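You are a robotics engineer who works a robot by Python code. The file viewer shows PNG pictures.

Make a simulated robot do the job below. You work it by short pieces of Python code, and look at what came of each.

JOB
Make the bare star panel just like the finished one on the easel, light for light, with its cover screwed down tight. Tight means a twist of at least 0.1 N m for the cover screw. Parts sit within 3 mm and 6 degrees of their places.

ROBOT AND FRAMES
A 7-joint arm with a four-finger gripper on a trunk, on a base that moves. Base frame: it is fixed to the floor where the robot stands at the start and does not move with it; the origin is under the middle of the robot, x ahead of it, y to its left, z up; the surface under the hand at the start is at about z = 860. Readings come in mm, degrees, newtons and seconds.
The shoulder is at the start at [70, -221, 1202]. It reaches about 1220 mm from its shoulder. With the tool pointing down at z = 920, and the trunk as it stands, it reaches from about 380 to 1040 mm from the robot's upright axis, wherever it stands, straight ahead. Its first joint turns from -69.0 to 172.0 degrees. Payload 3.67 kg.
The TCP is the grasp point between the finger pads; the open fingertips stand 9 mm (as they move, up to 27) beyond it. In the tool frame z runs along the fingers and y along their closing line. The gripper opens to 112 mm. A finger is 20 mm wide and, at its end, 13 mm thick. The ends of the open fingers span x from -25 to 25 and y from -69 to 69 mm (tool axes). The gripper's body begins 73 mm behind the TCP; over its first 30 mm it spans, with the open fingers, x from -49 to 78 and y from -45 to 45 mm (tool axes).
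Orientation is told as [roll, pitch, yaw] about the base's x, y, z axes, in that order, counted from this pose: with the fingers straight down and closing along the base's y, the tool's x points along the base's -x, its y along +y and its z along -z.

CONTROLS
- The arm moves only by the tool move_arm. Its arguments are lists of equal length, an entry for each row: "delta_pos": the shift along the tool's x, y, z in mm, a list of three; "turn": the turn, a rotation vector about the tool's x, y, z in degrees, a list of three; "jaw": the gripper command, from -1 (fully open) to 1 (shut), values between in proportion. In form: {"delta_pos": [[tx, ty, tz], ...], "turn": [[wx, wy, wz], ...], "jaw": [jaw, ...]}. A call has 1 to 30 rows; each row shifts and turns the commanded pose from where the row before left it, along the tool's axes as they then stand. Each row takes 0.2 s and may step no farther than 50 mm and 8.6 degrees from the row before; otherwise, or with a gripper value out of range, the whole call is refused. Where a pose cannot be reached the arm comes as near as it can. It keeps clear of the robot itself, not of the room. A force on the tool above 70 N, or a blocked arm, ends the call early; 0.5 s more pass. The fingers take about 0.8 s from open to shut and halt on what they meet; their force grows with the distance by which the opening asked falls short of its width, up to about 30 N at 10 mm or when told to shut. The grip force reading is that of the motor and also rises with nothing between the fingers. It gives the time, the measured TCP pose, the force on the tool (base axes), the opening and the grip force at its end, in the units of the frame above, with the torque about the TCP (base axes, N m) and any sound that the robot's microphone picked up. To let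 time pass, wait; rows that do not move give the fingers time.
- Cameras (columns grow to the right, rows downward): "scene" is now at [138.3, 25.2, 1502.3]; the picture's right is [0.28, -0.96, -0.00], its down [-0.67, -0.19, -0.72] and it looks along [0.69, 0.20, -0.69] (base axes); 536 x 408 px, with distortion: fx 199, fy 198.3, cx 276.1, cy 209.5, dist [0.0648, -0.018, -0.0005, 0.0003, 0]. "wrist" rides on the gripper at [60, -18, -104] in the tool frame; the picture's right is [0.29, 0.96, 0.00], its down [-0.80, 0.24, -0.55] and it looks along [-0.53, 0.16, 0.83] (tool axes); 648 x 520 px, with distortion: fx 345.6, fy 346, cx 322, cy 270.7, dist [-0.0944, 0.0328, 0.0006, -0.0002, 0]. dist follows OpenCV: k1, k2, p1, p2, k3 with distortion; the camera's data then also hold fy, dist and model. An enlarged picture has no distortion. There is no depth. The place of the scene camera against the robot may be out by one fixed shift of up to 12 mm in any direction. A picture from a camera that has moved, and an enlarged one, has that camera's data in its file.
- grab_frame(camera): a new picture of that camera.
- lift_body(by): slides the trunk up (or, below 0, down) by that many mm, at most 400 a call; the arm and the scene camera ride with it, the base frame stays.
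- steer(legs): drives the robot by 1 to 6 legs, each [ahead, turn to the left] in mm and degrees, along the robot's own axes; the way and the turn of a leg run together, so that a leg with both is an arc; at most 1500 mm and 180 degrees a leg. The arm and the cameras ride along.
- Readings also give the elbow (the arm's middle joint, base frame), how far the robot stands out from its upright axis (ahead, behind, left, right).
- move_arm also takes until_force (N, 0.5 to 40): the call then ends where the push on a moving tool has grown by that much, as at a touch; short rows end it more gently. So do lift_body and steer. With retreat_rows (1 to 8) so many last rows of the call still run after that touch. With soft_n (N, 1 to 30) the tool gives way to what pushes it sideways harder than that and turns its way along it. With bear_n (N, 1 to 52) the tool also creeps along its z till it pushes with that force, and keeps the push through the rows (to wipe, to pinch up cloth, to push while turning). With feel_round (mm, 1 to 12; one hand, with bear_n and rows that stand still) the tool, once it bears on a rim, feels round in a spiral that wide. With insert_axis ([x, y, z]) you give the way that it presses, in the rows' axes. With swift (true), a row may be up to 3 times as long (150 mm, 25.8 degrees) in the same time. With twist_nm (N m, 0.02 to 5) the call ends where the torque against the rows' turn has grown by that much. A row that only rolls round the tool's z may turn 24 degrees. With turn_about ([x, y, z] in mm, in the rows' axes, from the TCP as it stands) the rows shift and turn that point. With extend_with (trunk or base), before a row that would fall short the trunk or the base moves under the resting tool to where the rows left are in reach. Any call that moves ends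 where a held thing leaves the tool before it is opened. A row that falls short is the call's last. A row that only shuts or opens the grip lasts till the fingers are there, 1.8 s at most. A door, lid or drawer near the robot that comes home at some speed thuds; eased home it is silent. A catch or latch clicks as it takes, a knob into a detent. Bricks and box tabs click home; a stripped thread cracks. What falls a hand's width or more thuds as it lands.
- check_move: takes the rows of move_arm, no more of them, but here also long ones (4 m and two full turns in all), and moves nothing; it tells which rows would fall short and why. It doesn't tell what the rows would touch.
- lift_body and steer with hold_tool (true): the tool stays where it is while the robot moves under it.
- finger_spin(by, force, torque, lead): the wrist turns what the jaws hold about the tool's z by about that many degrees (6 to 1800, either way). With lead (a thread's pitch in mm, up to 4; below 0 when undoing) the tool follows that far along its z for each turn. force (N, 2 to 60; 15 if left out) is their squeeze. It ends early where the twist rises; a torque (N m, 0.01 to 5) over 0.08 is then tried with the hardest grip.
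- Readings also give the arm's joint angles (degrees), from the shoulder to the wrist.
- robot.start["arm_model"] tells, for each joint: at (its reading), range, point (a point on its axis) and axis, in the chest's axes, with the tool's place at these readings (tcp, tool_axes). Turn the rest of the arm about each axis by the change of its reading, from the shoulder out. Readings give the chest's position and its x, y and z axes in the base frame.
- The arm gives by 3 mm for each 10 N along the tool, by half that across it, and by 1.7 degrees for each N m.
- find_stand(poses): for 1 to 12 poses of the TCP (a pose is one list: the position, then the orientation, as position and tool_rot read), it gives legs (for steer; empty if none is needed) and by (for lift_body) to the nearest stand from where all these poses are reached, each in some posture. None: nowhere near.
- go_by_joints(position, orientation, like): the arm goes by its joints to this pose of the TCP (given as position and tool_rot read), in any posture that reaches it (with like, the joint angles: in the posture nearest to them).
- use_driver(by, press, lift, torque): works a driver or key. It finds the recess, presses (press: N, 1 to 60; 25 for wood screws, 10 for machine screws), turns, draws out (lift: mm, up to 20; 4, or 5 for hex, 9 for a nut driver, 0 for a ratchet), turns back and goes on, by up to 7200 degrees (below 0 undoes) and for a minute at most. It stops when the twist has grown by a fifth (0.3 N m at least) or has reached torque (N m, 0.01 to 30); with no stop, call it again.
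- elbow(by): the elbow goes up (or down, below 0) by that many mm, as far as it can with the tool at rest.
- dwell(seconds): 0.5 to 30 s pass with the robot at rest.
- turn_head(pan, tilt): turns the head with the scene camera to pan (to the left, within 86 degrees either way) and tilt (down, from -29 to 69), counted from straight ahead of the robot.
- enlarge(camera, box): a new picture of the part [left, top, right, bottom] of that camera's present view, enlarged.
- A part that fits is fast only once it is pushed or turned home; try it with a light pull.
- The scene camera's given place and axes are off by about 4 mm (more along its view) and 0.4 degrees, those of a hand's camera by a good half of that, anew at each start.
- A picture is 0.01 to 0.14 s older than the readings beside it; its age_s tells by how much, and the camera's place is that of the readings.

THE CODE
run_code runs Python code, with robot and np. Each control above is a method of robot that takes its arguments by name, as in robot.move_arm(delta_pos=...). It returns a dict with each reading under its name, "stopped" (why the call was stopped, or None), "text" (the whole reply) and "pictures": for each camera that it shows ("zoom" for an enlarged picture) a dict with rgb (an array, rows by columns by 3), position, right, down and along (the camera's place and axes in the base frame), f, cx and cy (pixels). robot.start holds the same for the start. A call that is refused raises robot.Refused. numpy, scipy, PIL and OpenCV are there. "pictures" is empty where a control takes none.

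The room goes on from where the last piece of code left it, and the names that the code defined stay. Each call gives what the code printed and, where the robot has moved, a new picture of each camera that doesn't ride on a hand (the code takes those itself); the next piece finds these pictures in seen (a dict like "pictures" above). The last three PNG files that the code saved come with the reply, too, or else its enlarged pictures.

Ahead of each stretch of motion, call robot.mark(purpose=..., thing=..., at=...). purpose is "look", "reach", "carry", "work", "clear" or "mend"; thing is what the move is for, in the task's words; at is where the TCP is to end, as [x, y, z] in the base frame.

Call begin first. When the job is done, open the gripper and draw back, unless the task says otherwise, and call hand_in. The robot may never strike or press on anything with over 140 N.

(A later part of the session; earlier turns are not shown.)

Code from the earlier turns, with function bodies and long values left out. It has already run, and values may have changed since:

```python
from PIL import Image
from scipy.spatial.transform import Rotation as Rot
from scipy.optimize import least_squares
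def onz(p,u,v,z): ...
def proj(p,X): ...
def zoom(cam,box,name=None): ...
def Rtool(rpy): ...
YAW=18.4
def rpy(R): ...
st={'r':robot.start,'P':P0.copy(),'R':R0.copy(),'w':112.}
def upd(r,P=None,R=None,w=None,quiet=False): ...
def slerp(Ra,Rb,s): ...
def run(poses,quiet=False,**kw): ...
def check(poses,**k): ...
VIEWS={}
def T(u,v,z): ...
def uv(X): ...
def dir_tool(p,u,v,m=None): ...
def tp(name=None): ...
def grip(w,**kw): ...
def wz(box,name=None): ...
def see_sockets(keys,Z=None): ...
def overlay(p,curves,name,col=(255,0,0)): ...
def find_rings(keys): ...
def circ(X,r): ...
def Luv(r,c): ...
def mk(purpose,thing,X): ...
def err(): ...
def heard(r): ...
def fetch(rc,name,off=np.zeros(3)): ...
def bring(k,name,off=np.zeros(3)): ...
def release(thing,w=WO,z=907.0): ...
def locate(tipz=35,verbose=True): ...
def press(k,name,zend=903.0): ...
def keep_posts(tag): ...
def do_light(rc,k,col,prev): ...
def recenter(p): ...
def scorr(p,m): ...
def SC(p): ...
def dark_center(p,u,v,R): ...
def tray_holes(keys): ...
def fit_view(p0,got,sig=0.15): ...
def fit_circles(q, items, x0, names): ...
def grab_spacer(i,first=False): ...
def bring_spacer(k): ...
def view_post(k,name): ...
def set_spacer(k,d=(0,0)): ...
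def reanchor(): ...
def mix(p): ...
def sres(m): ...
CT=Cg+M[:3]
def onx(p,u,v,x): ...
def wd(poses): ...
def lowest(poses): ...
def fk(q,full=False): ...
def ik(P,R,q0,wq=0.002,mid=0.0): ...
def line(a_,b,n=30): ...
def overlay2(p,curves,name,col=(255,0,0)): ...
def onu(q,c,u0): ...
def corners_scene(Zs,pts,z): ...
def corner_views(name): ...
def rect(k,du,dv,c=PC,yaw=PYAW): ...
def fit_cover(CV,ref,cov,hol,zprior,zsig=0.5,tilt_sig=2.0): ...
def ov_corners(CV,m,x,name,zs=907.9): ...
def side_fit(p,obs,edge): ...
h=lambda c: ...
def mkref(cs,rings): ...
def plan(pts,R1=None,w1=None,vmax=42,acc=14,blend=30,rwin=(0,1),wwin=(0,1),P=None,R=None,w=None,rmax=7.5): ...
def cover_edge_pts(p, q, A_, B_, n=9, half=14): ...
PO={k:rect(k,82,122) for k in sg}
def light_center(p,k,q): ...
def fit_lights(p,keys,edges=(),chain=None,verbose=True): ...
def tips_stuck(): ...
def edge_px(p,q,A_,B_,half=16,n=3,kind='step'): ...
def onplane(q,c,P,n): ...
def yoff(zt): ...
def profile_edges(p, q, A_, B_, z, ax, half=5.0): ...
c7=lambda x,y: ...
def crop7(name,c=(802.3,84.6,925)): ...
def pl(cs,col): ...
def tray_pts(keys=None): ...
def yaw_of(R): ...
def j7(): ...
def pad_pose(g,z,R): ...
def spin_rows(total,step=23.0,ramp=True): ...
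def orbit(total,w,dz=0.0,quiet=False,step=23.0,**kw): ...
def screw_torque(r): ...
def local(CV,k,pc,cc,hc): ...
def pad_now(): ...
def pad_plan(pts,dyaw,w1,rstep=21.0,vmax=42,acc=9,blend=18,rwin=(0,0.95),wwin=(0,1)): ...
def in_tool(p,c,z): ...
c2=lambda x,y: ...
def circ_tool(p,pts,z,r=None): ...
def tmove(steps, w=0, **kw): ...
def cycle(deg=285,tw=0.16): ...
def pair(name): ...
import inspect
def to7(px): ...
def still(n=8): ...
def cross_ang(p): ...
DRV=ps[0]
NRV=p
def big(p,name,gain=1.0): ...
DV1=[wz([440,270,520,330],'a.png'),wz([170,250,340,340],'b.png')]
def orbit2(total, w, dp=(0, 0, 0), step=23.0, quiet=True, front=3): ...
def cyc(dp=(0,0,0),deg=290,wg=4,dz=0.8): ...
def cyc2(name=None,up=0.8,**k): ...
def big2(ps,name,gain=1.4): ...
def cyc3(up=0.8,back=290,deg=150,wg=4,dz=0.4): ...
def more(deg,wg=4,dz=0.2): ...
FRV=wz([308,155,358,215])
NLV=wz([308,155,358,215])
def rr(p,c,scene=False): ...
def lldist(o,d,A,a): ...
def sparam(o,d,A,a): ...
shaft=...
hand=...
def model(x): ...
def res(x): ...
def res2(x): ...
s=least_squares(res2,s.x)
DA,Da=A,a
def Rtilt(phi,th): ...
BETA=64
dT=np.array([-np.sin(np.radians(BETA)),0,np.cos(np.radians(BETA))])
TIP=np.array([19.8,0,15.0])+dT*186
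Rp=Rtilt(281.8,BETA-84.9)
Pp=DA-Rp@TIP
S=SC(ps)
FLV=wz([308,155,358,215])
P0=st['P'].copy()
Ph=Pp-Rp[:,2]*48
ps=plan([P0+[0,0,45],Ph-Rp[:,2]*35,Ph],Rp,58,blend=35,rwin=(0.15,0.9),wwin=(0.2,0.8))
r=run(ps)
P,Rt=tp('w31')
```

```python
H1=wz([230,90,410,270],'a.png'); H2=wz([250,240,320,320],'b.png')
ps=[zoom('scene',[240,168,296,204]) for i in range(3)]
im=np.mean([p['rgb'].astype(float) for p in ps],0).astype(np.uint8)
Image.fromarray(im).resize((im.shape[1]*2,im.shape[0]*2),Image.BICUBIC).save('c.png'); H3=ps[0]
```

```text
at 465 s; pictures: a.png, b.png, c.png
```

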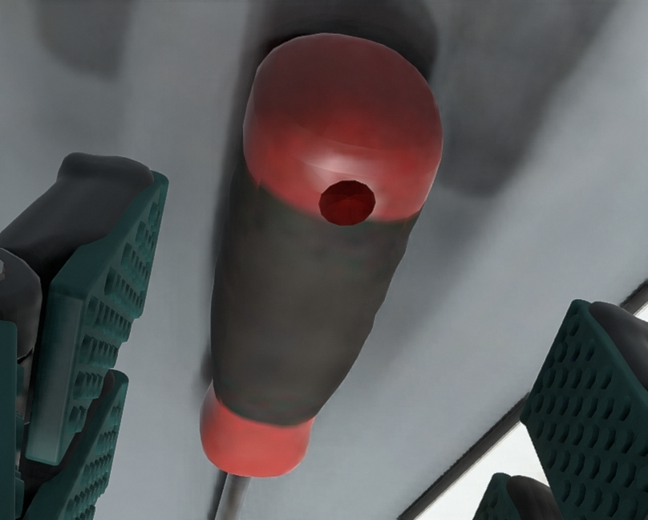

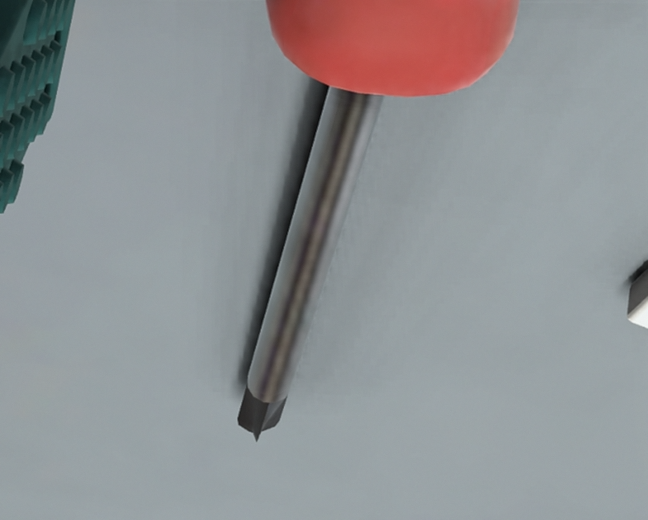

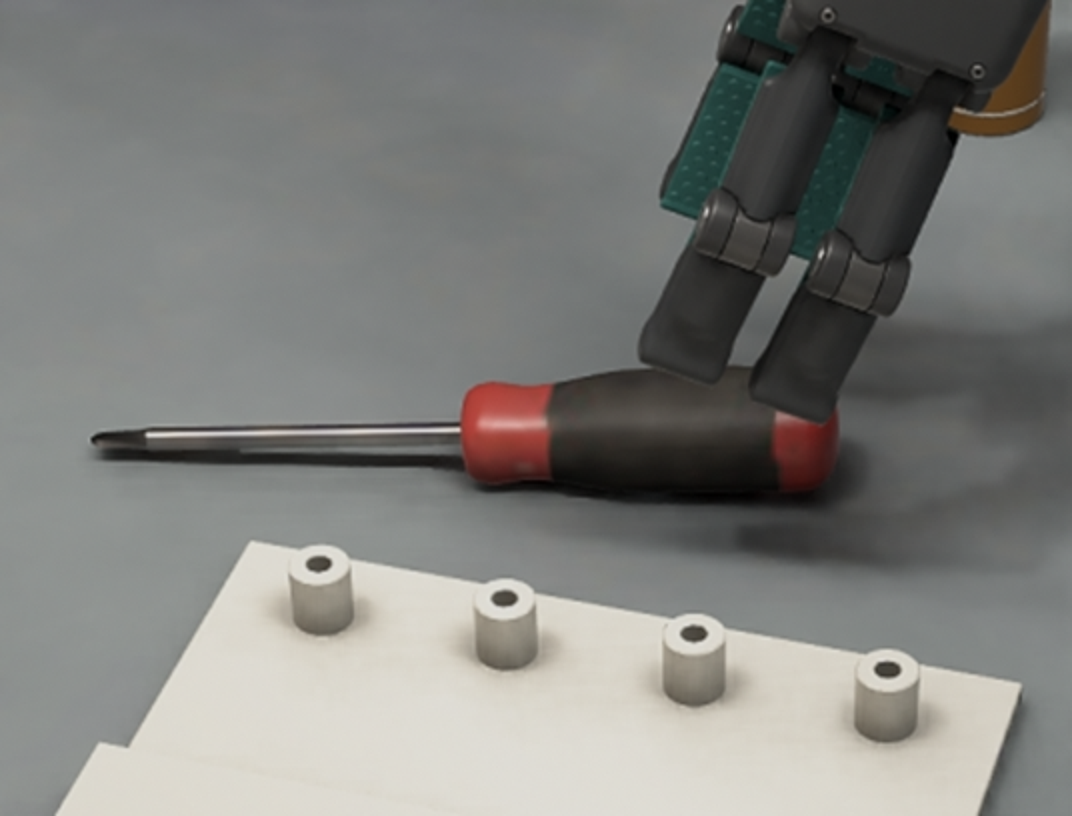

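```python
obsT=[rr(DV1[0],(493,231)),rr(DRV,c2(129,429),True),rr(H2,(257,441))]
shaft2=shaft+[(rr(H2,(325,100)),rr(H2,(380,110))),(rr(H2,(250,375)),rr(H2,(290,385)))]
hand2=hand+[(rr(H1,(243,140)),rr(H1,(437,180))),(rr(H1,(217,260)),rr(H1,(384,300)))]
def res3(x):
    A,a=model(x); out=[]
    for (o,d),w_ in zip(obsT,(1,.6,1)): out+=list(np.cross(A-o,d)*w_)
    for (e1,e2),w_ in zip(shaft2+hand2,(1,1,.6,1,1,1,1,.4,.4,1,1)): out.append(w_*(lldist(*e1,A,a)+lldist(*e2,A,a))/2)
    return out
s=least_squares(res3,s.x); A,a=model(s.x); print(s.x[:3],np.degrees(s.x[3:]),np.round(s.fun,2))
for e1,e2 in shaft2+hand2: print('s',round(sparam(*e1,A,a),1),'dia',round(abs(lldist(*e1,A,a)-lldist(*e2,A,a)),1),'axis',uv(A+a*sparam(*e1,A,a)))
print('in tool now', Rt.T@(A-P), Rt.T@(A+a*170-P), 'planned',TIP+[0,0,48],TIP-dT*170+[0,0,48])
```

```text
[889.85 421.37 863.48] [13.48  3.26] [-0.54 -0.19 -0.33 -0.1   0.18  0.07  0.94  0.68  0.08 -0.45 -0.52 -0.03  0.5   0.53  0.24  0.36 -0.38 -0.49 -0.45  0.02]
s 33.1 dia 5.9 axis [897.56 389.23 865.36]
s 17.1 dia 5.9 axis [893.84 404.74 864.45]
s 97.3 dia 6.0 axis [912.51 326.89 869.02]
s 86.4 dia 6.2 axis [909.96 337.51 868.39]
s 16.9 dia 5.6 axis [893.79 404.95 864.44]
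s 189.9 dia 33.6 axis [934.07 236.97 874.29]
s 163.4 dia 33.2 axis [927.89 262.75 872.78]
s 182.4 dia 35.6 axis [932.3  244.33 873.86]
s 157.9 dia 34.9 axis [926.6  268.1  872.46]
s 187.5 dia 33.3 axis [933.51 239.3  874.15]
s 159.7 dia 33.1 axis [927.03 266.33 872.57]
in tool now [-147.09   -0.92  142.52] [ 7.86 -5.13 72.74] planned [-147.38    0.    144.54] [ 5.42  0.   70.01]
at 465 s; pictures: none, as the robot has not moved
```

```python
DA,Da=A,a
Rp=Rtilt(270+np.degrees(s.x[3]),BETA-90+np.degrees(s.x[4])); TIP=np.array([19.4,0,15.6])+dT*185
Pp=A-Rp@TIP; print(uv(Pp),rpy(Rp),'corner',uv(Pp+Rp@[25,0,29]))
Pc=st['P']+(Pp-P); Rc_=Rp@Rt.T@st['R']
mk('reach','screwdriver',Pc)
ps=plan([Pc-Rc_[:,2]*26,Pc],Rc_,46,vmax=14,acc=5,blend=12,rwin=(0,0.5),wwin=(0.3,1))
r=run(ps)
if abs(r['wrist_force'][2])<5:
    r=run([(Pc,Rc_,w_) for w_ in (36,0)])
PICK=(st['P'].copy(),st['R'].copy(),np.array(r['position']),Rtool(r['tool_rot']))
P,Rt=tp('w32'); print(uv(P),rpy(Rt),r['joint angles'])
H4=wz([230,300,300,380],'b.png')
```

```text
[930.15 253.3  895.89] [  0.   -22.74 121.88] corner [932.92 241.77 859.48]
t 466.5 pos [801.6, 532.8, 896.3] rot [0.2, -22.7, 121.5] F [-0.1, 0.0, 0.5] T [0.0, 0.01, -0.03] w 45.9 g 0.0 stop None | cmd [803.29 533.04 897.48]
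t 467.5 pos [802.1, 533.7, 896.9] rot [0.4, -22.8, 121.5] F [-0.4, -0.7, 1.1] T [0.05, 0.06, 0.02] w 33.6 g 29.8 stop None | cmd [803.29 533.04 897.48]
[929.57 253.11 895.28] [  0.21 -22.81 121.67] [85.5, -6.1, 82.4, 37.8, 113.7, 71.5, 115.7]
at 468 s; pictures: scene, w32.png, b.png
```

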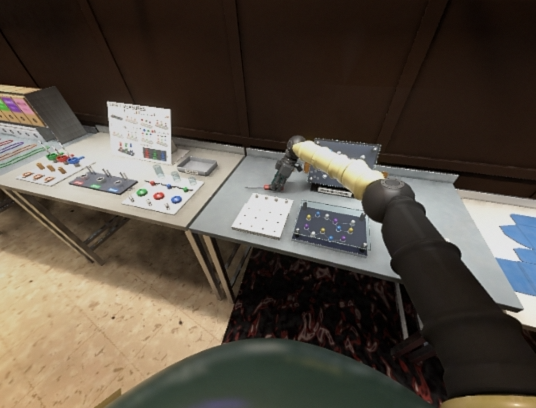

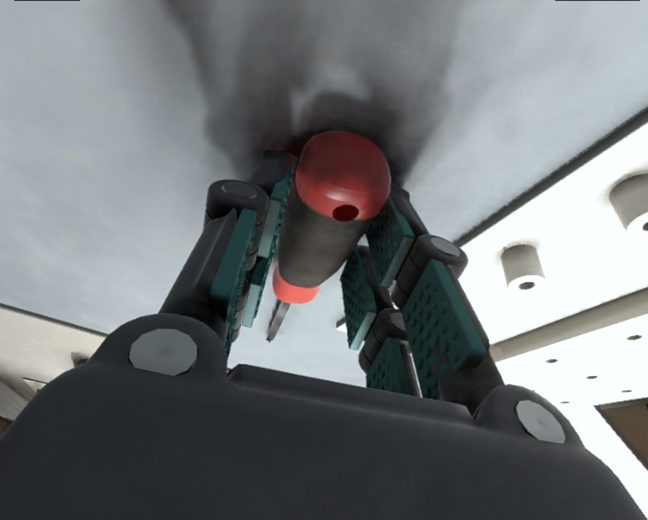

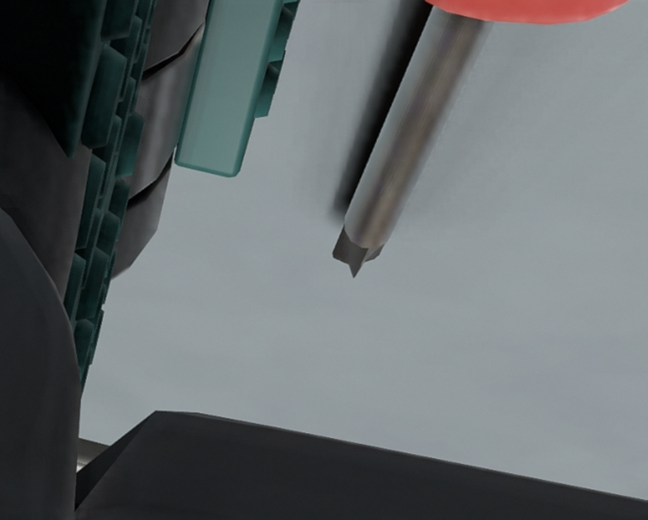

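```python
big(FRV,'a.png',1.6)
H5=wz([256,326,282,350]); big(H5,'b.png',1.5)
def cross_az(p,pts,z=24):
    Q=[p['R']@in_tool(p,c,z) for c in pts]; an=[]
    for i,j in ((0,2),(1,3)):
        d=Q[i]-Q[j]; an.append((np.degrees(np.arctan2(d[1],d[0]))-YAW)%90)
    return np.round(an,1)
print('FL',cross_az(FLV,[c2(483,583),c2(680,568),c2(690,745),c2(502,763)]))
print('NL',cross_az(NLV,[c2(597,510),c2(772,595),c2(680,762),c2(508,682)]))
print('NR',cross_az(NRV,[(319,273),(343,323),(293,349),(267,300)]))
```

```text
FL [81.6 79.8]
NL [22.7 23.2]
NR [73.5 73.6]
at 468 s; pictures: a.png, b.png
```

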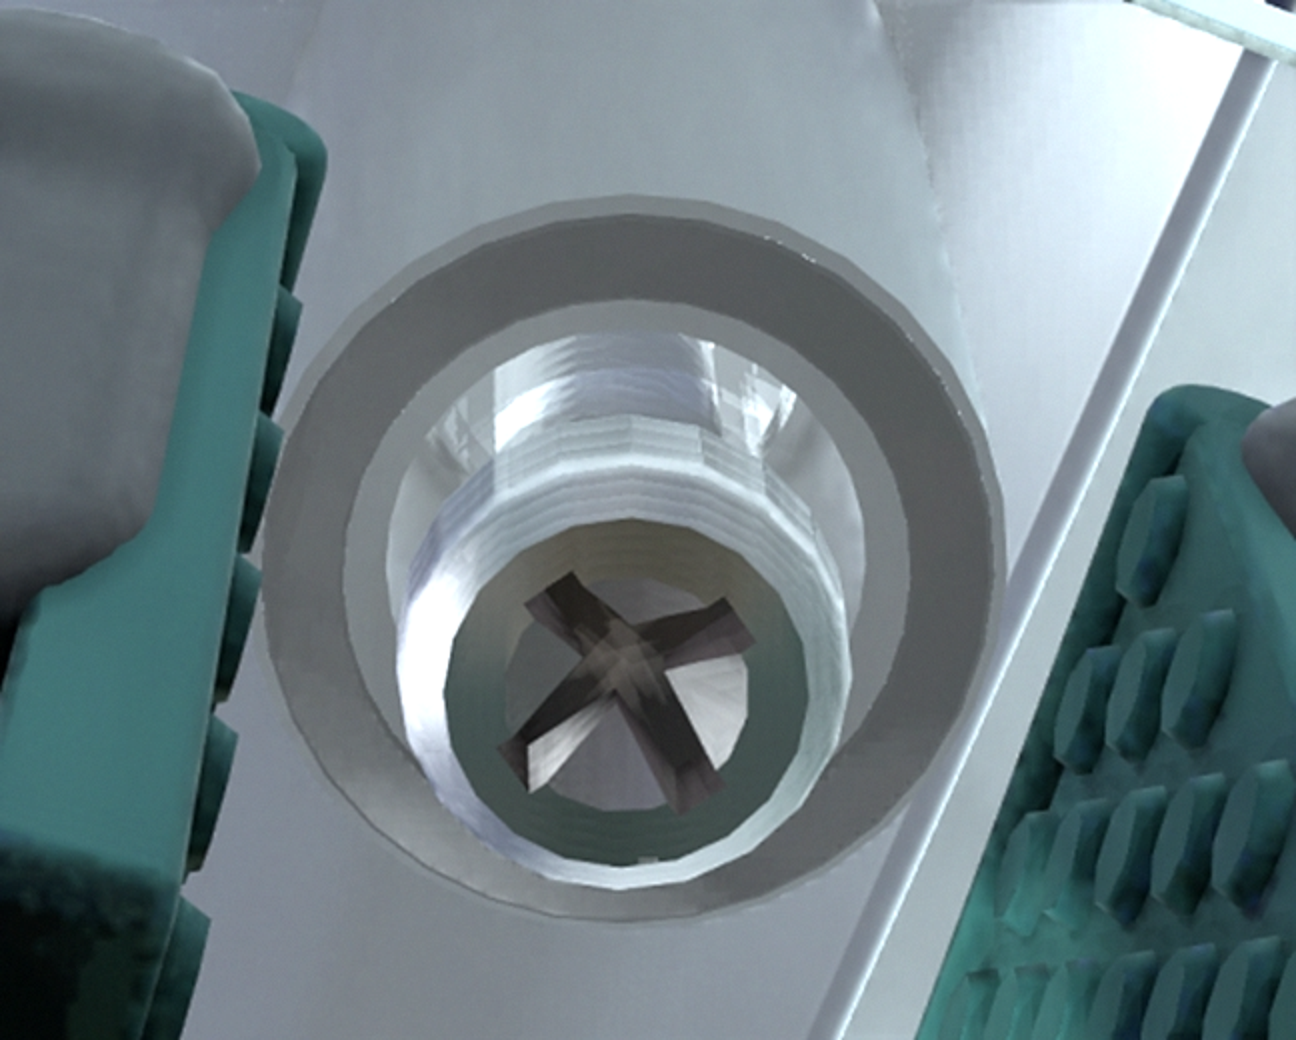

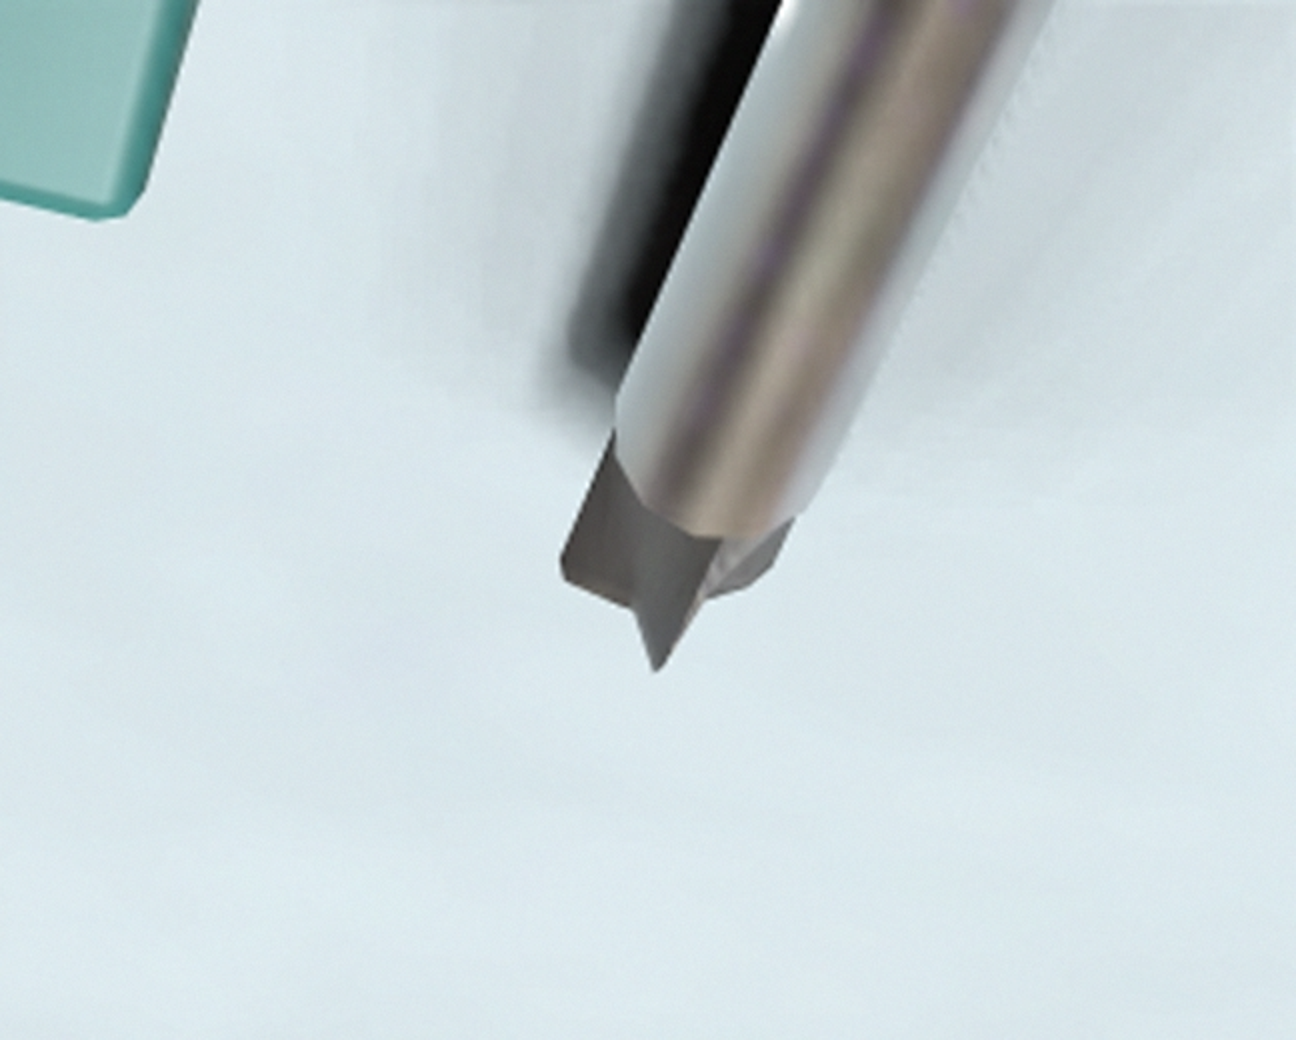

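```python
print('FR',cross_az(FRV,[c2(549,587),c2(741,621),c2(703,801),c2(513,769)]))
def on_plane(p,c,X0,n):
    d=dir_tool(p,*c); return CT+d*((X0-CT)@n)/(d@n)
R0=Rtilt(0,BETA)
X0=TIP-dT*6.5
Lw,Rw,Fw=[on_plane(H5,c2(*c),X0,dT) for c in ((562,565),(772,567),(657,672))]
Cw=(Lw+Rw)/2
for v_ in (Rw-Lw,Fw-Cw):
    d=R0@v_; print('blade az at phi=0',(np.degrees(np.arctan2(d[1],d[0]))-YAW)%90,np.linalg.norm(v_))
print('wing centre',Cw,'planned',X0)
# handle axis from silhouettes
H6=wz([250,120,420,320],'a.png')
```

```text
FR [55.6 55. ]
blade az at phi=0 11.79693659148981 5.87494514944067
blade az at phi=0 6.394217393040748 3.0571806859547563
wing centre [-141.     -1.     93.91] planned [-141.03    0.     93.85]
at 468 s; pictures: a.png
```

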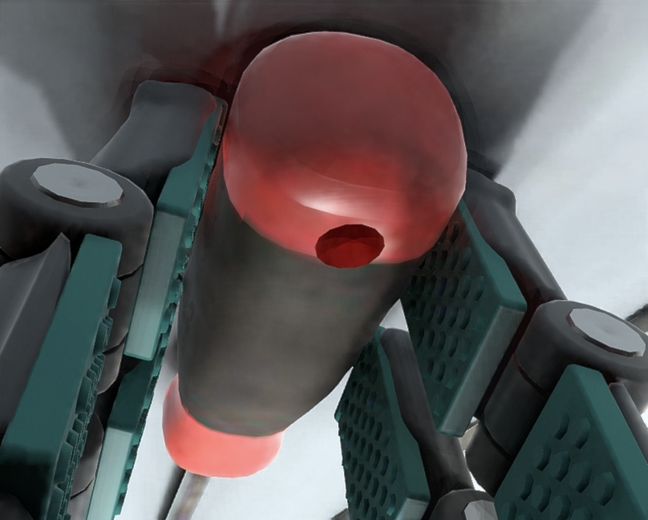

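```python
TIP=Cw+dT*6.5; BL=10.0
AZ={'FL':80.7,'FR':55.3,'NR':73.5,'NL':23.0}
def timed(fun,vmax=42,rmax=7.8,ramp=2.5):
    # fun(t)->(P,R,w), t in 0..1; rows of bounded step with eased ends
    ts=np.linspace(0,1,400); ps=[fun(t) for t in ts]
    ds=np.array([max(np.linalg.norm(b[0]-a_[0])/vmax,np.degrees(Rot.from_matrix(a_[1].T@b[1]).magnitude())/rmax) for a_,b in zip(ps[:-1],ps[1:])])
    S_=np.r_[0,np.cumsum(ds+1e-9)]
    for n in range(1,200):
        k=np.arange(n); v=np.minimum(np.minimum((k+.6)/ramp,(n-k-.4)/ramp),1)
        if v.sum()>=S_[-1]: break
    return [fun(float(np.interp(f*S_[-1],S_,ts))) for f in np.cumsum(v)/v.sum()]
def ss(t,a_,b): x=np.clip((t-a_)/(b-a_),0,1); return x*x*(3-2*x)
def sim(ps,q=None,every=2):
    q=np.array(st['r']['joint angles']) if q is None else q
    for i,(P_,R_,w_) in enumerate(ps):
        qn,e=ik(P_,R_,q,wq=0.02,mid=0.3); dq=np.abs(qn-q).max(); q=qn
        if i%every==0 or i==len(ps)-1: print(i,'tcp',uv(P_).round(0),'tip',uv(P_+R_@TIP).round(0),'cam',uv(P_+R_@[78,-18,-104]).round(0),'wr',uv(P_+R_@[0,0,-245]).round(0),q.round(0),round(dq),round(e,1))
    return q
# chain := true pose estimate
st['P']=(np.array(r['position'])+P+PICK[0]-[0,0,1.6])/3; st['R']=slerp(Rt,Rtool(r['tool_rot']),0.5)
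PICK2=(st['P'].copy(),st['R'].copy())
phi0,th0=270+np.degrees(s.x[3]),BETA-90+np.degrees(s.x[4]); lean0=st['R']@Rtilt(phi0,th0).T
phi1=AZ['FL']-BL; R1=Rtilt(phi1,BETA); P1=T(*PO['FL'],932)-R1@TIP; P0=st['P'].copy()
def f(t):
    R_=slerp(lean0,np.eye(3),ss(t,0.05,0.5))@Rtilt(phi0+(phi1+360-phi0)*ss(t,0.08,0.95),th0+(BETA-th0)*ss(t,0.12,0.92))
    P_=P0+(P1-P0)*ss(t,0.08,0.9); P_[2]=P0[2]+(P1[2]+28-P0[2])*(1-(1-min(t/0.75,1))**2)-28*ss(t,0.75,1.0)
    return P_,R_,0
ps=timed(f); print(len(ps)); sim(ps); print(check(ps[:30]))
```

```text
27
0 tcp [930. 253. 906.] tip [891. 421. 873.] cam [974. 148. 971.] wr [ 953.  161. 1132.] [ 86.  -6.  83.  38. 114.  72. 116.] 1 0.0
2 tcp [928. 251. 972.] tip [885. 418. 939.] cam [ 975.  147. 1037.] wr [ 954.  159. 1198.] [ 90.  -5.  84.  40. 115.  76. 117.] 2 0.0
4 tcp [ 915.  233. 1028.] tip [838. 382. 978.] cam [ 980.  148. 1104.] wr [ 949.  170. 1262.] [ 94.  -5.  84.  41. 114.  84. 107.] 5 0.0
6 tcp [ 903.  215. 1056.] tip [799. 337. 984.] cam [ 978.  155. 1146.] wr [ 929.  185. 1297.] [ 98.  -4.  82.  45. 111.  88.  98.] 4 0.0
8 tcp [ 890.  197. 1076.] tip [771. 287. 983.] cam [ 966.  164. 1178.] wr [ 895.  193. 1321.] [101.  -2.  80.  53. 107.  88.  90.] 4 0.0
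10 tcp [ 878.  180. 1091.] tip [755. 235. 979.] cam [ 945.  170. 1204.] wr [ 852.  191. 1335.] [105.   1.  78.  62. 102.  86.  83.] 5 0.0
12 tcp [ 866.  163. 1104.] tip [750. 187. 974.] cam [ 917.  171. 1224.] wr [ 805.  175. 1341.] [107.   6.  76.  73.  96.  81.  77.] 5 0.0
14 tcp [ 853.  146. 1114.] tip [755. 144. 969.] cam [ 885.  165. 1240.] wr [ 759.  144. 1340.] [110.  11.  75.  83.  89.  74.  71.] 5 0.0
16 tcp [ 842.  129. 1123.] tip [767. 112. 964.] cam [ 851.  150. 1252.] wr [ 720.   99. 1333.] [111.  17.  75.  92.  81.  66.  66.] 4 0.0
18 tcp [ 830.  113. 1129.] tip [782.  90. 961.] cam [ 818.  127. 1259.] wr [ 693.   44. 1320.] [110.  23.  76. 100.  74.  57.  59.] 5 0.0
20 tcp [ 819.   97. 1133.] tip [795.  79. 960.] cam [ 790.   97. 1261.] wr [ 681.  -16. 1301.] [108.  30.  76. 105.  70.  45.  50.] 6 0.0
22 tcp [ 808.   82. 1134.] tip [804.  78. 959.] cam [ 770.   62. 1258.] wr [ 686.  -76. 1276.] [106.  35.  77. 108.  73.  32.  34.] 9 0.0
24 tcp [ 799.   70. 1125.] tip [805.  85. 950.] cam [ 759.   27. 1242.] wr [ 708. -127. 1239.] [ 98.  40.  83. 106.  94.  24.   1.] 20 0.0
26 tcp [ 797.   67. 1106.] tip [804.  89. 932.] cam [ 761.   17. 1222.] wr [ 725. -140. 1214.] [ 90.  41.  89. 105. 104.  26. -16.] 3 0.0
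every row is in reach
at 468 s; pictures: scene
```

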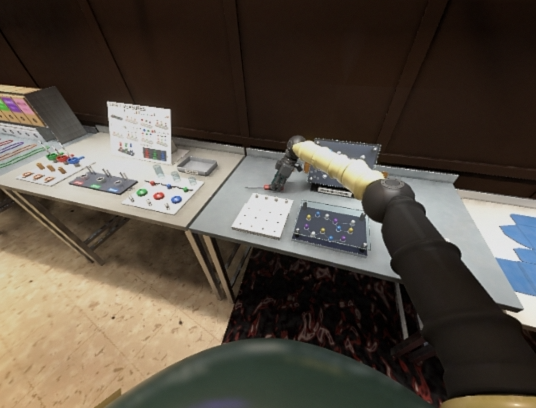

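```python
mk('carry','screwdriver',P1)
r=run(ps); print(r['joint angles'])
W1=wz([250,322,290,362]); big(W1,'b.png',1.5)
def crop4(name,c):
    px=proj(SC(robot.grab_frame(camera='scene')['pictures']['scene']),T(*c)); ps=[zoom('scene',[px[0]-12,px[1]-9,px[0]+13,px[1]+10]) for i in range(3)]
    im=np.clip(np.mean([p['rgb'].astype(float) for p in ps],0)*1.4,0,255).astype(np.uint8)
    Image.fromarray(im[100:300,168:368]).resize((1000,1000),Image.BICUBIC).save(name); return ps[0]
def to5(px): return ((px[0]-168+.5)*5-.5,(px[1]-100+.5)*5-.5)
def from5(x,y): return ((x+.5)/5-.5+168,(y+.5)/5-.5+100)
S1=crop4('d.png',(*PO['FL'],925))
```

```text
t 473.5 pos [734.9, 315.2, 1106.7] rot [0.1, 64.1, -91.2] F [0.2, -0.1, -1.0] T [-0.03, -0.02, 0.04] w 33.6 g 30.5 stop None | cmd [ 735.39  315.76 1106.4 ]
[93.3, 40.7, 84.8, 105.1, 106.4, 23.1, -16.5]
at 474 s; pictures: scene, b.png, d.png
```

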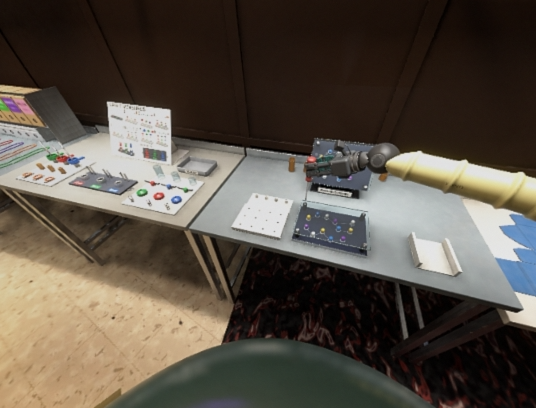

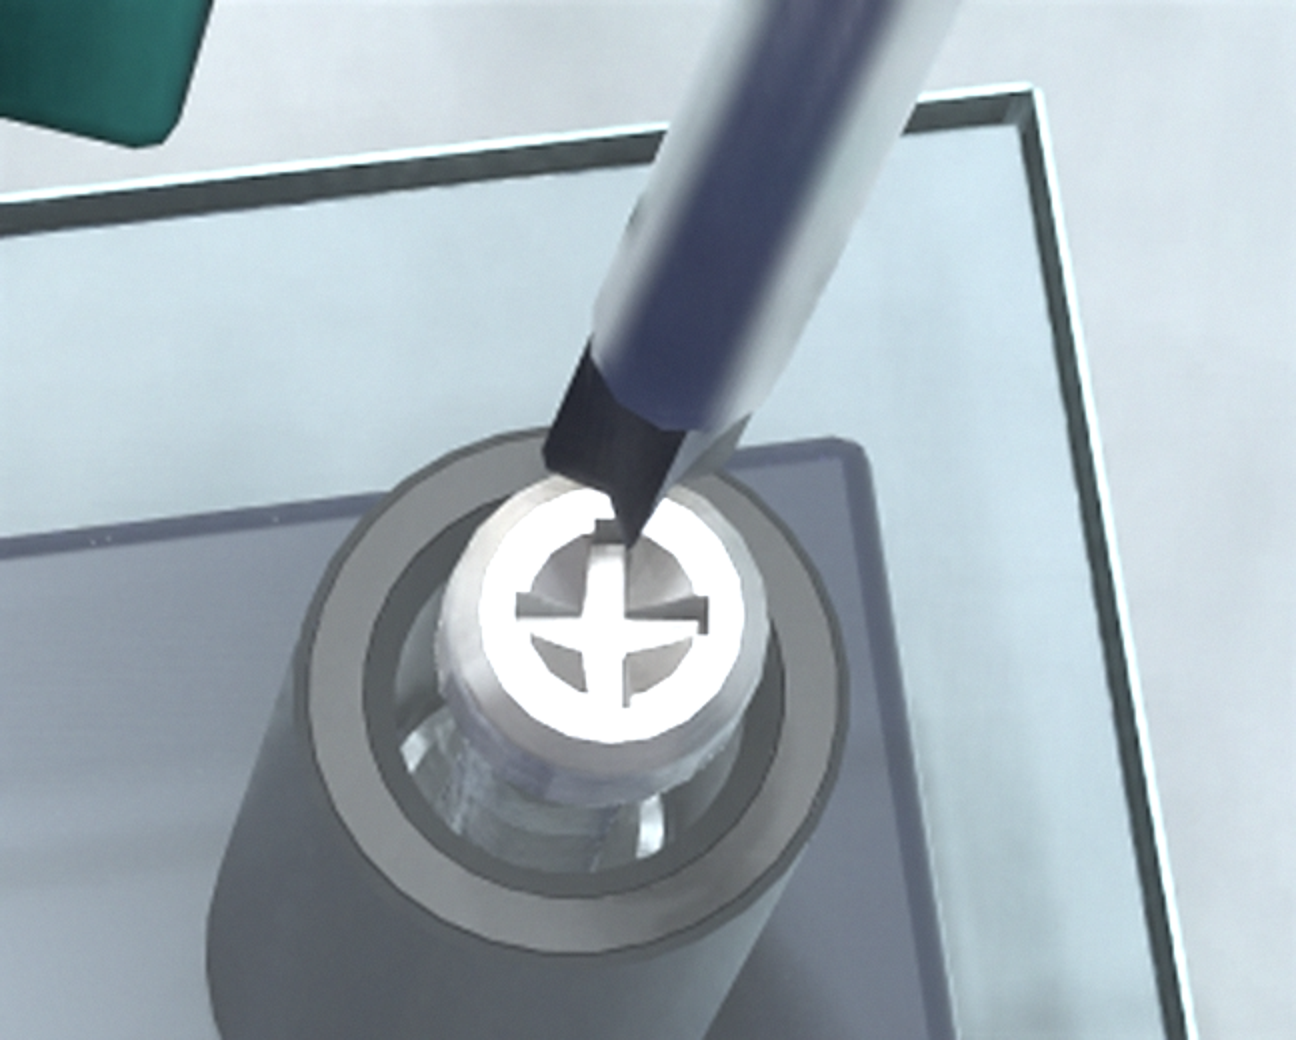

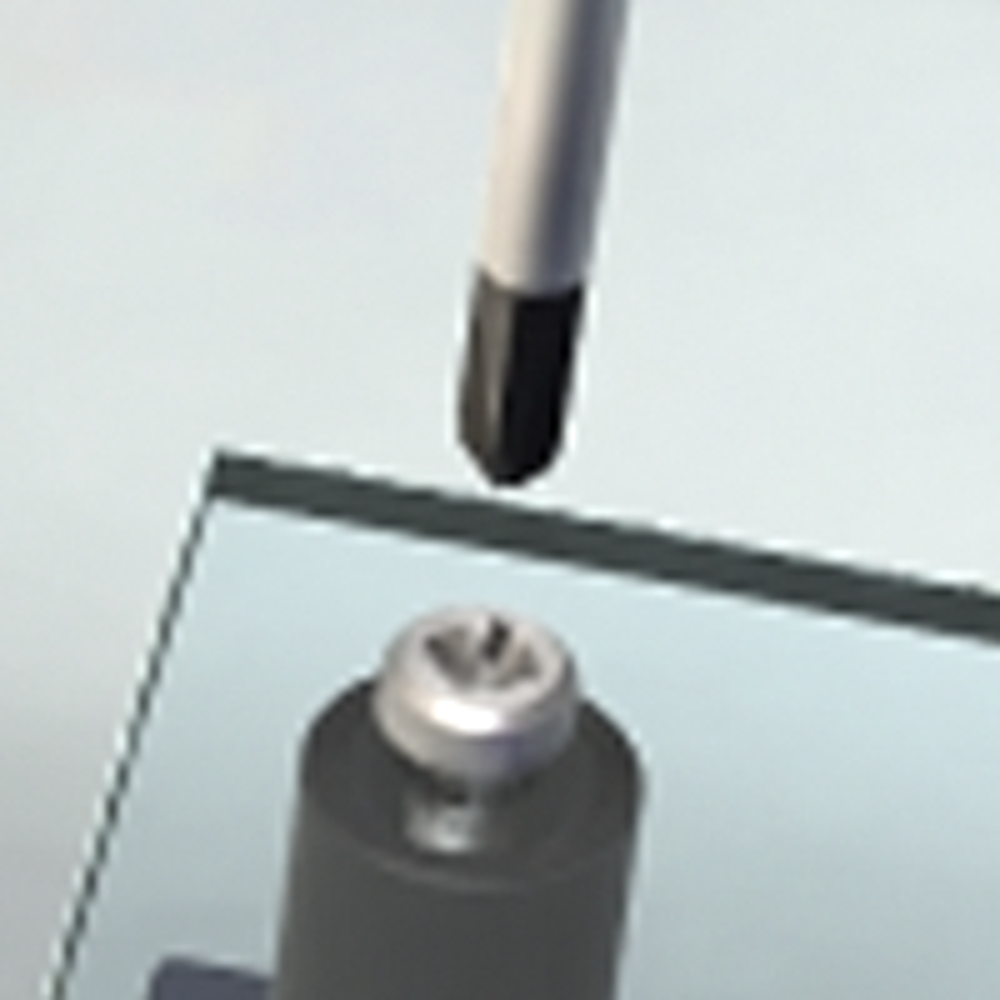

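```python
def aim(W,S_,wings,headpx,tip5,head5):
    Lw,Rw=[on_plane(W,c2(*c),TIP-dT*6.5,dT) for c in wings]; tip=(Lw+Rw)/2+dT*6.5
    P_,R_=W['P'],W['R']; S=SC(S_); t5=np.array(to5(proj(S,P_+R_@tip))); up=R_.T@np.array([0,0,-1.])
    def e(h): 
        X=on_plane(W,c2(*headpx),tip+up*h[0],up); return np.array(to5(proj(S,P_+R_@X)))-t5-(np.array(head5)-tip5)
    s_=least_squares(e,[14.0]); X=on_plane(W,c2(*headpx),tip+up*s_.x[0],up); d=R_@(X-tip)
    print('tip',tip.round(2),'vs',TIP.round(2),'gap',s_.x.round(1),'res px',s_.fun.round(1),'offset base',d.round(2),'tip scene err',(t5-tip5).round(0),'axis',(R_@dT).round(3))
    return tip,d
tip,d=aim(W1,S1,((546,457),(732,457)),(612,613),(510,482),(483,655))
```

```text
tip [-146.87   -1.08   96.71] vs [-146.85   -1.     96.76] gap [14.1] res px [-8.3 -4.9] offset base [  1.62   1.46 -14.12] tip scene err [ 19. -11.] axis [ 0.  0. -1.]
at 474 s; pictures: none, as the robot has not moved
```

```python
TIP=tip
def bmove(ds,**kw):
    P_=st['P'].copy(); return run([(P_+np.array(x,float),st['R'],0) for x in ds],**kw)
mk('work','cover screw',st['P']+d+[0,0,-3])
h=-d[2]
r=bmove([[d[0]*.7,d[1]*.7,-3],[d[0],d[1],-7.5],[d[0],d[1],-h+2],[d[0],d[1],-h-0.5],[d[0],d[1],-h-2],[d[0],d[1],-h-2],[d[0],d[1],-h-2],[d[0],d[1],-h-2]]); print(r['mean force'],heard(r))
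W2=wz([250,322,290,362]); big(W2,'b.png',1.5); S2=crop4('d.png',(*PO['FL'],925))
```

```text
t 475.2 pos [735.7, 316.5, 1090.2] rot [0.2, 63.8, -90.6] F [-0.9, -0.7, -1.0] T [-0.03, 0.06, 0.02] w 33.6 g 29.2 stop None | cmd [ 737.01  317.22 1090.28]
[-0.32, -0.38, -0.76] []
at 475 s; pictures: scene, b.png, d.png
```

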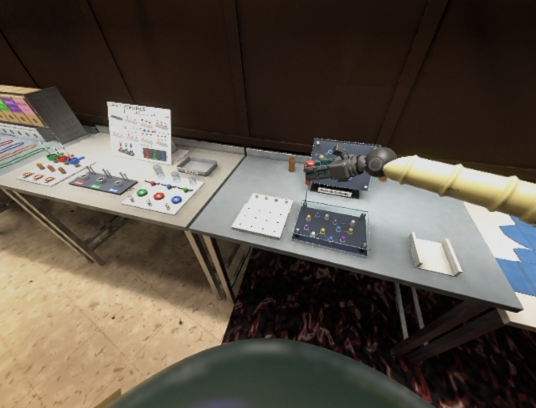

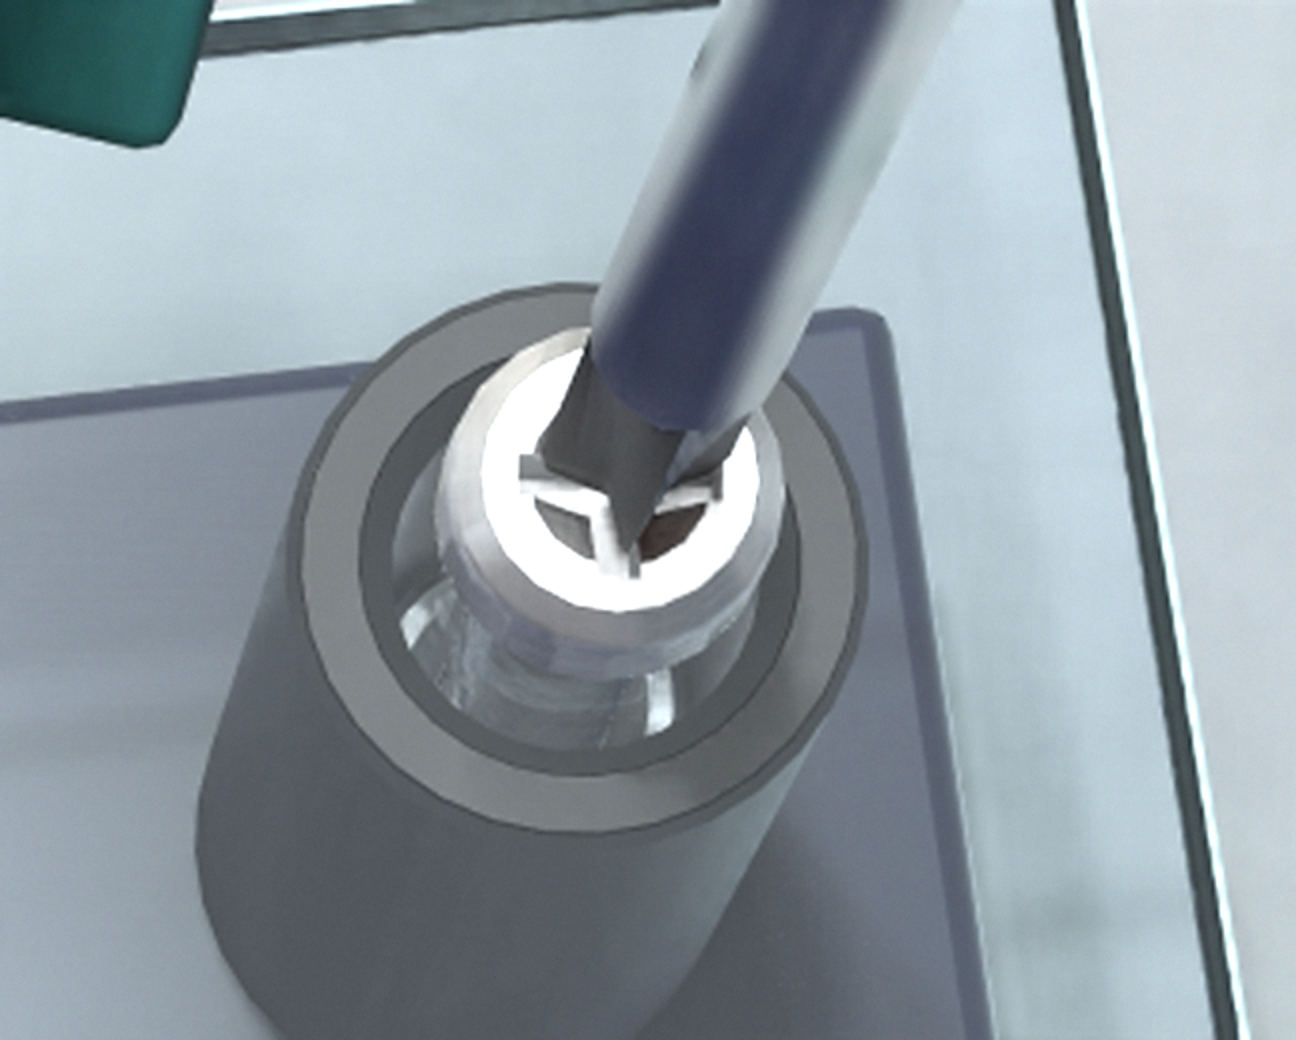

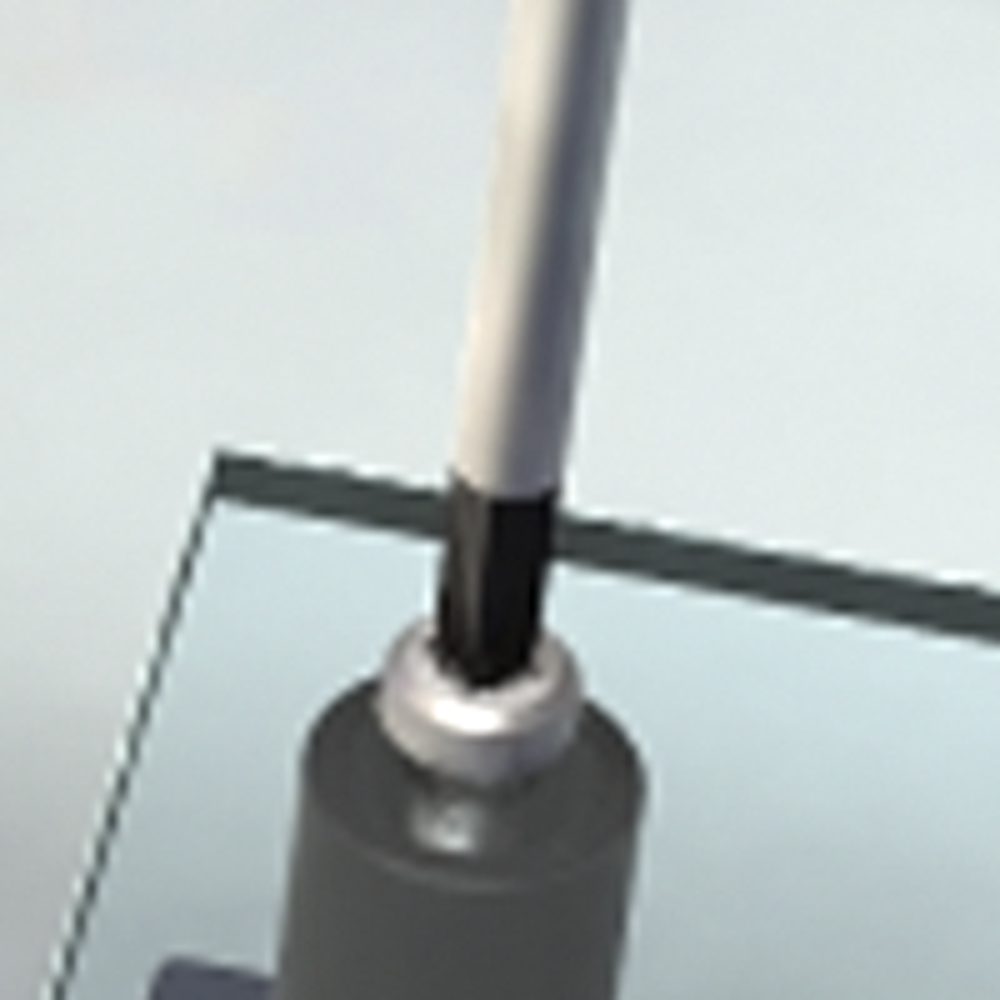

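```python
r=bmove([[0,0,-1.8]]+[[0,0,-3.5]]*4); print(r['mean force'],heard(r))
W2=wz([250,322,290,362]); big(W2,'b.png',1.5)
```

```text
t 476.3 pos [735.3, 315.6, 1089.9] rot [0.5, 64.0, -90.5] F [0.1, -0.6, 4.8] T [0.01, 0.06, -0.02] w 33.6 g 29.3 stop None | cmd [ 737.01  317.22 1086.78]
[-0.47, -0.5, 3.92] []
at 476 s; pictures: scene, b.png
```

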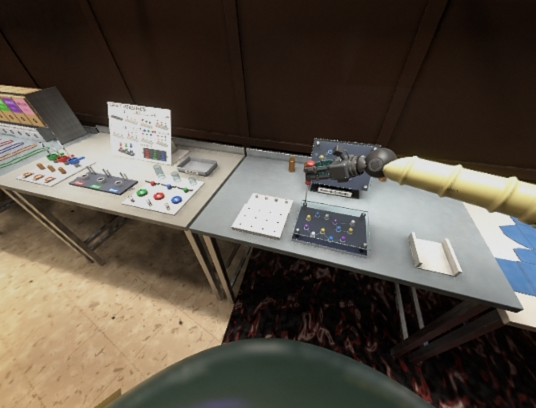

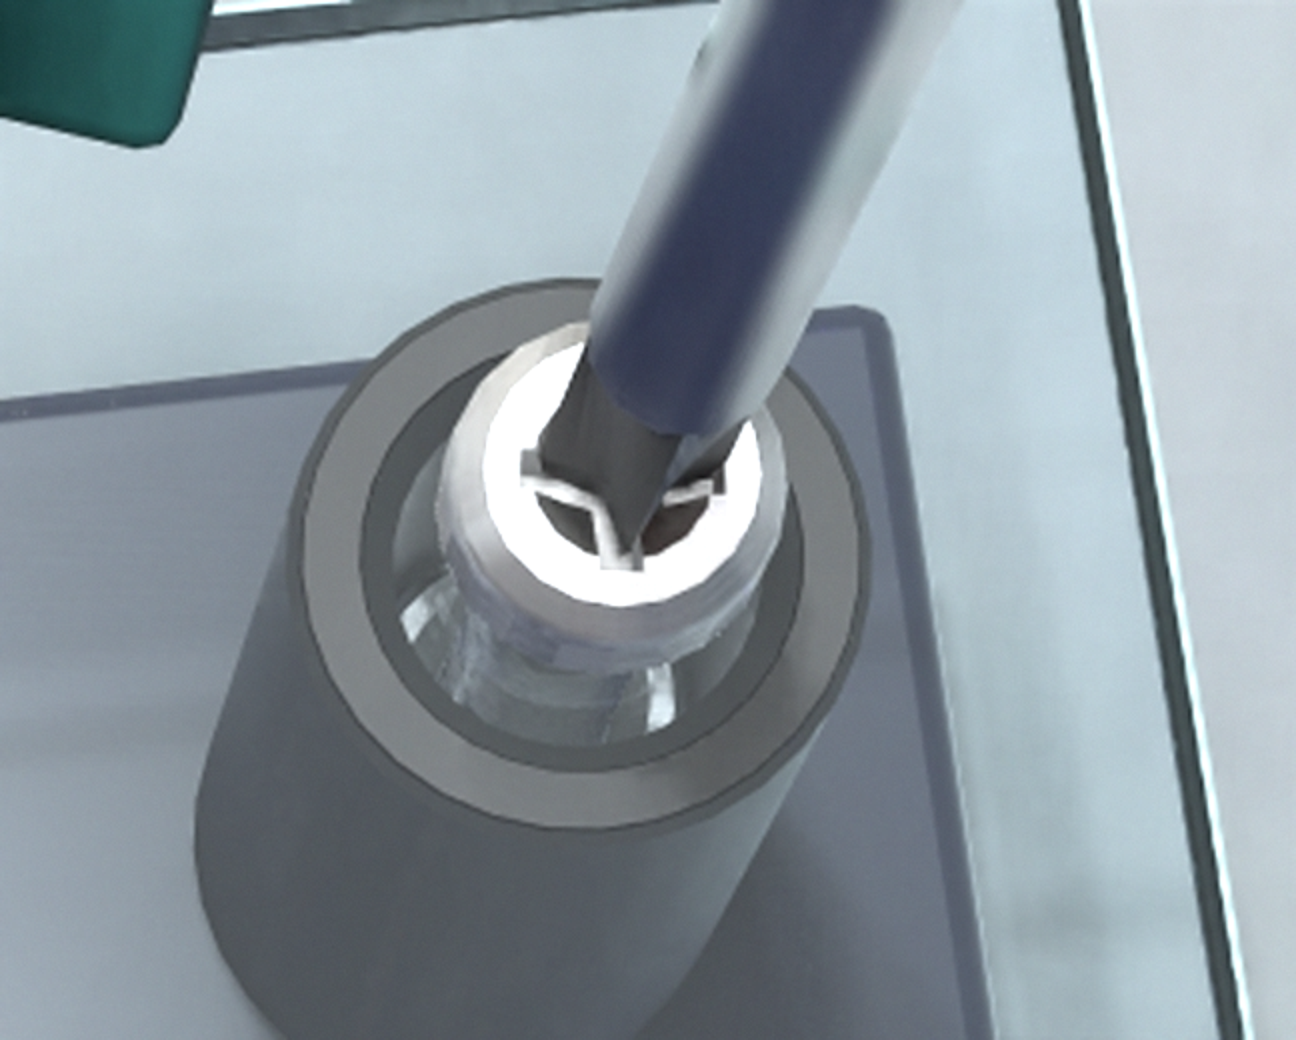

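```python
def drv_torque(r):
    F=np.array(r.get('mean force') or r['wrist_force']); Tq=np.array(r['torque']); R_=Rtool(r['tool_rot'])
    return float((Tq-np.cross(R_@TIP/1000,F))[2])
def dturn(deg,step=4.0,tw=0.24,dz=0.0):
    n=int(np.ceil(abs(deg)/step)); ax=st['R'].T@np.array([0,0,-1.]); c0=st['P']+st['R']@TIP; y0=st['r']['tool_rot'][2]; Rb=Rtool(st['r']['tool_rot'])
    dp=[[float(x) for x in ax*dz/n]]*n
    r=robot.move_arm(delta_pos=dp,turn=[[float(x) for x in ax*deg/n]]*n,jaw=[1.0]*n,turn_about=[float(x) for x in TIP],twist_nm=tw)
    Rn=st['R']@Rot.from_rotvec(np.radians(deg)*ax).as_matrix(); upd(r,c0-[0,0,dz]-Rn@TIP,Rn,0)
    z_=Rtool(r['tool_rot'])[:,2]; print(' phi',round((np.degrees(np.arctan2(z_[1],z_[0]))-YAW)%360,1),'twist',round(drv_torque(r),3),heard(r),r['joint angles']); return r
r=bmove([[0,0,-3.2]]*3); print(r['mean force'])
r=dturn(20)
W2=wz([250,322,290,362]); big(W2,'b.png',1.5)
```

```text
t 477.1 pos [734.0, 313.7, 1089.4] rot [0.6, 64.4, -90.4] F [-0.8, -2.3, 11.8] T [0.0, 0.12, -0.01] w 33.6 g 30.1 stop None | cmd [ 737.01  317.22 1083.58]
[-0.7, -1.62, 11.28]
t 478.6 pos [728.0, 316.6, 1088.4] rot [2.0, 64.9, -109.0] F [1.2, -0.9, 10.6] T [0.14, -0.1, 0.03] w 33.6 g 29.9 stop None | cmd [ 729.25  318.33 1083.58]
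 phi 50.4 twist 0.067 [] [90.9, 40.3, 85.8, 113.6, 45.8, 30.7, 48.2]
at 479 s; pictures: scene, b.png
```

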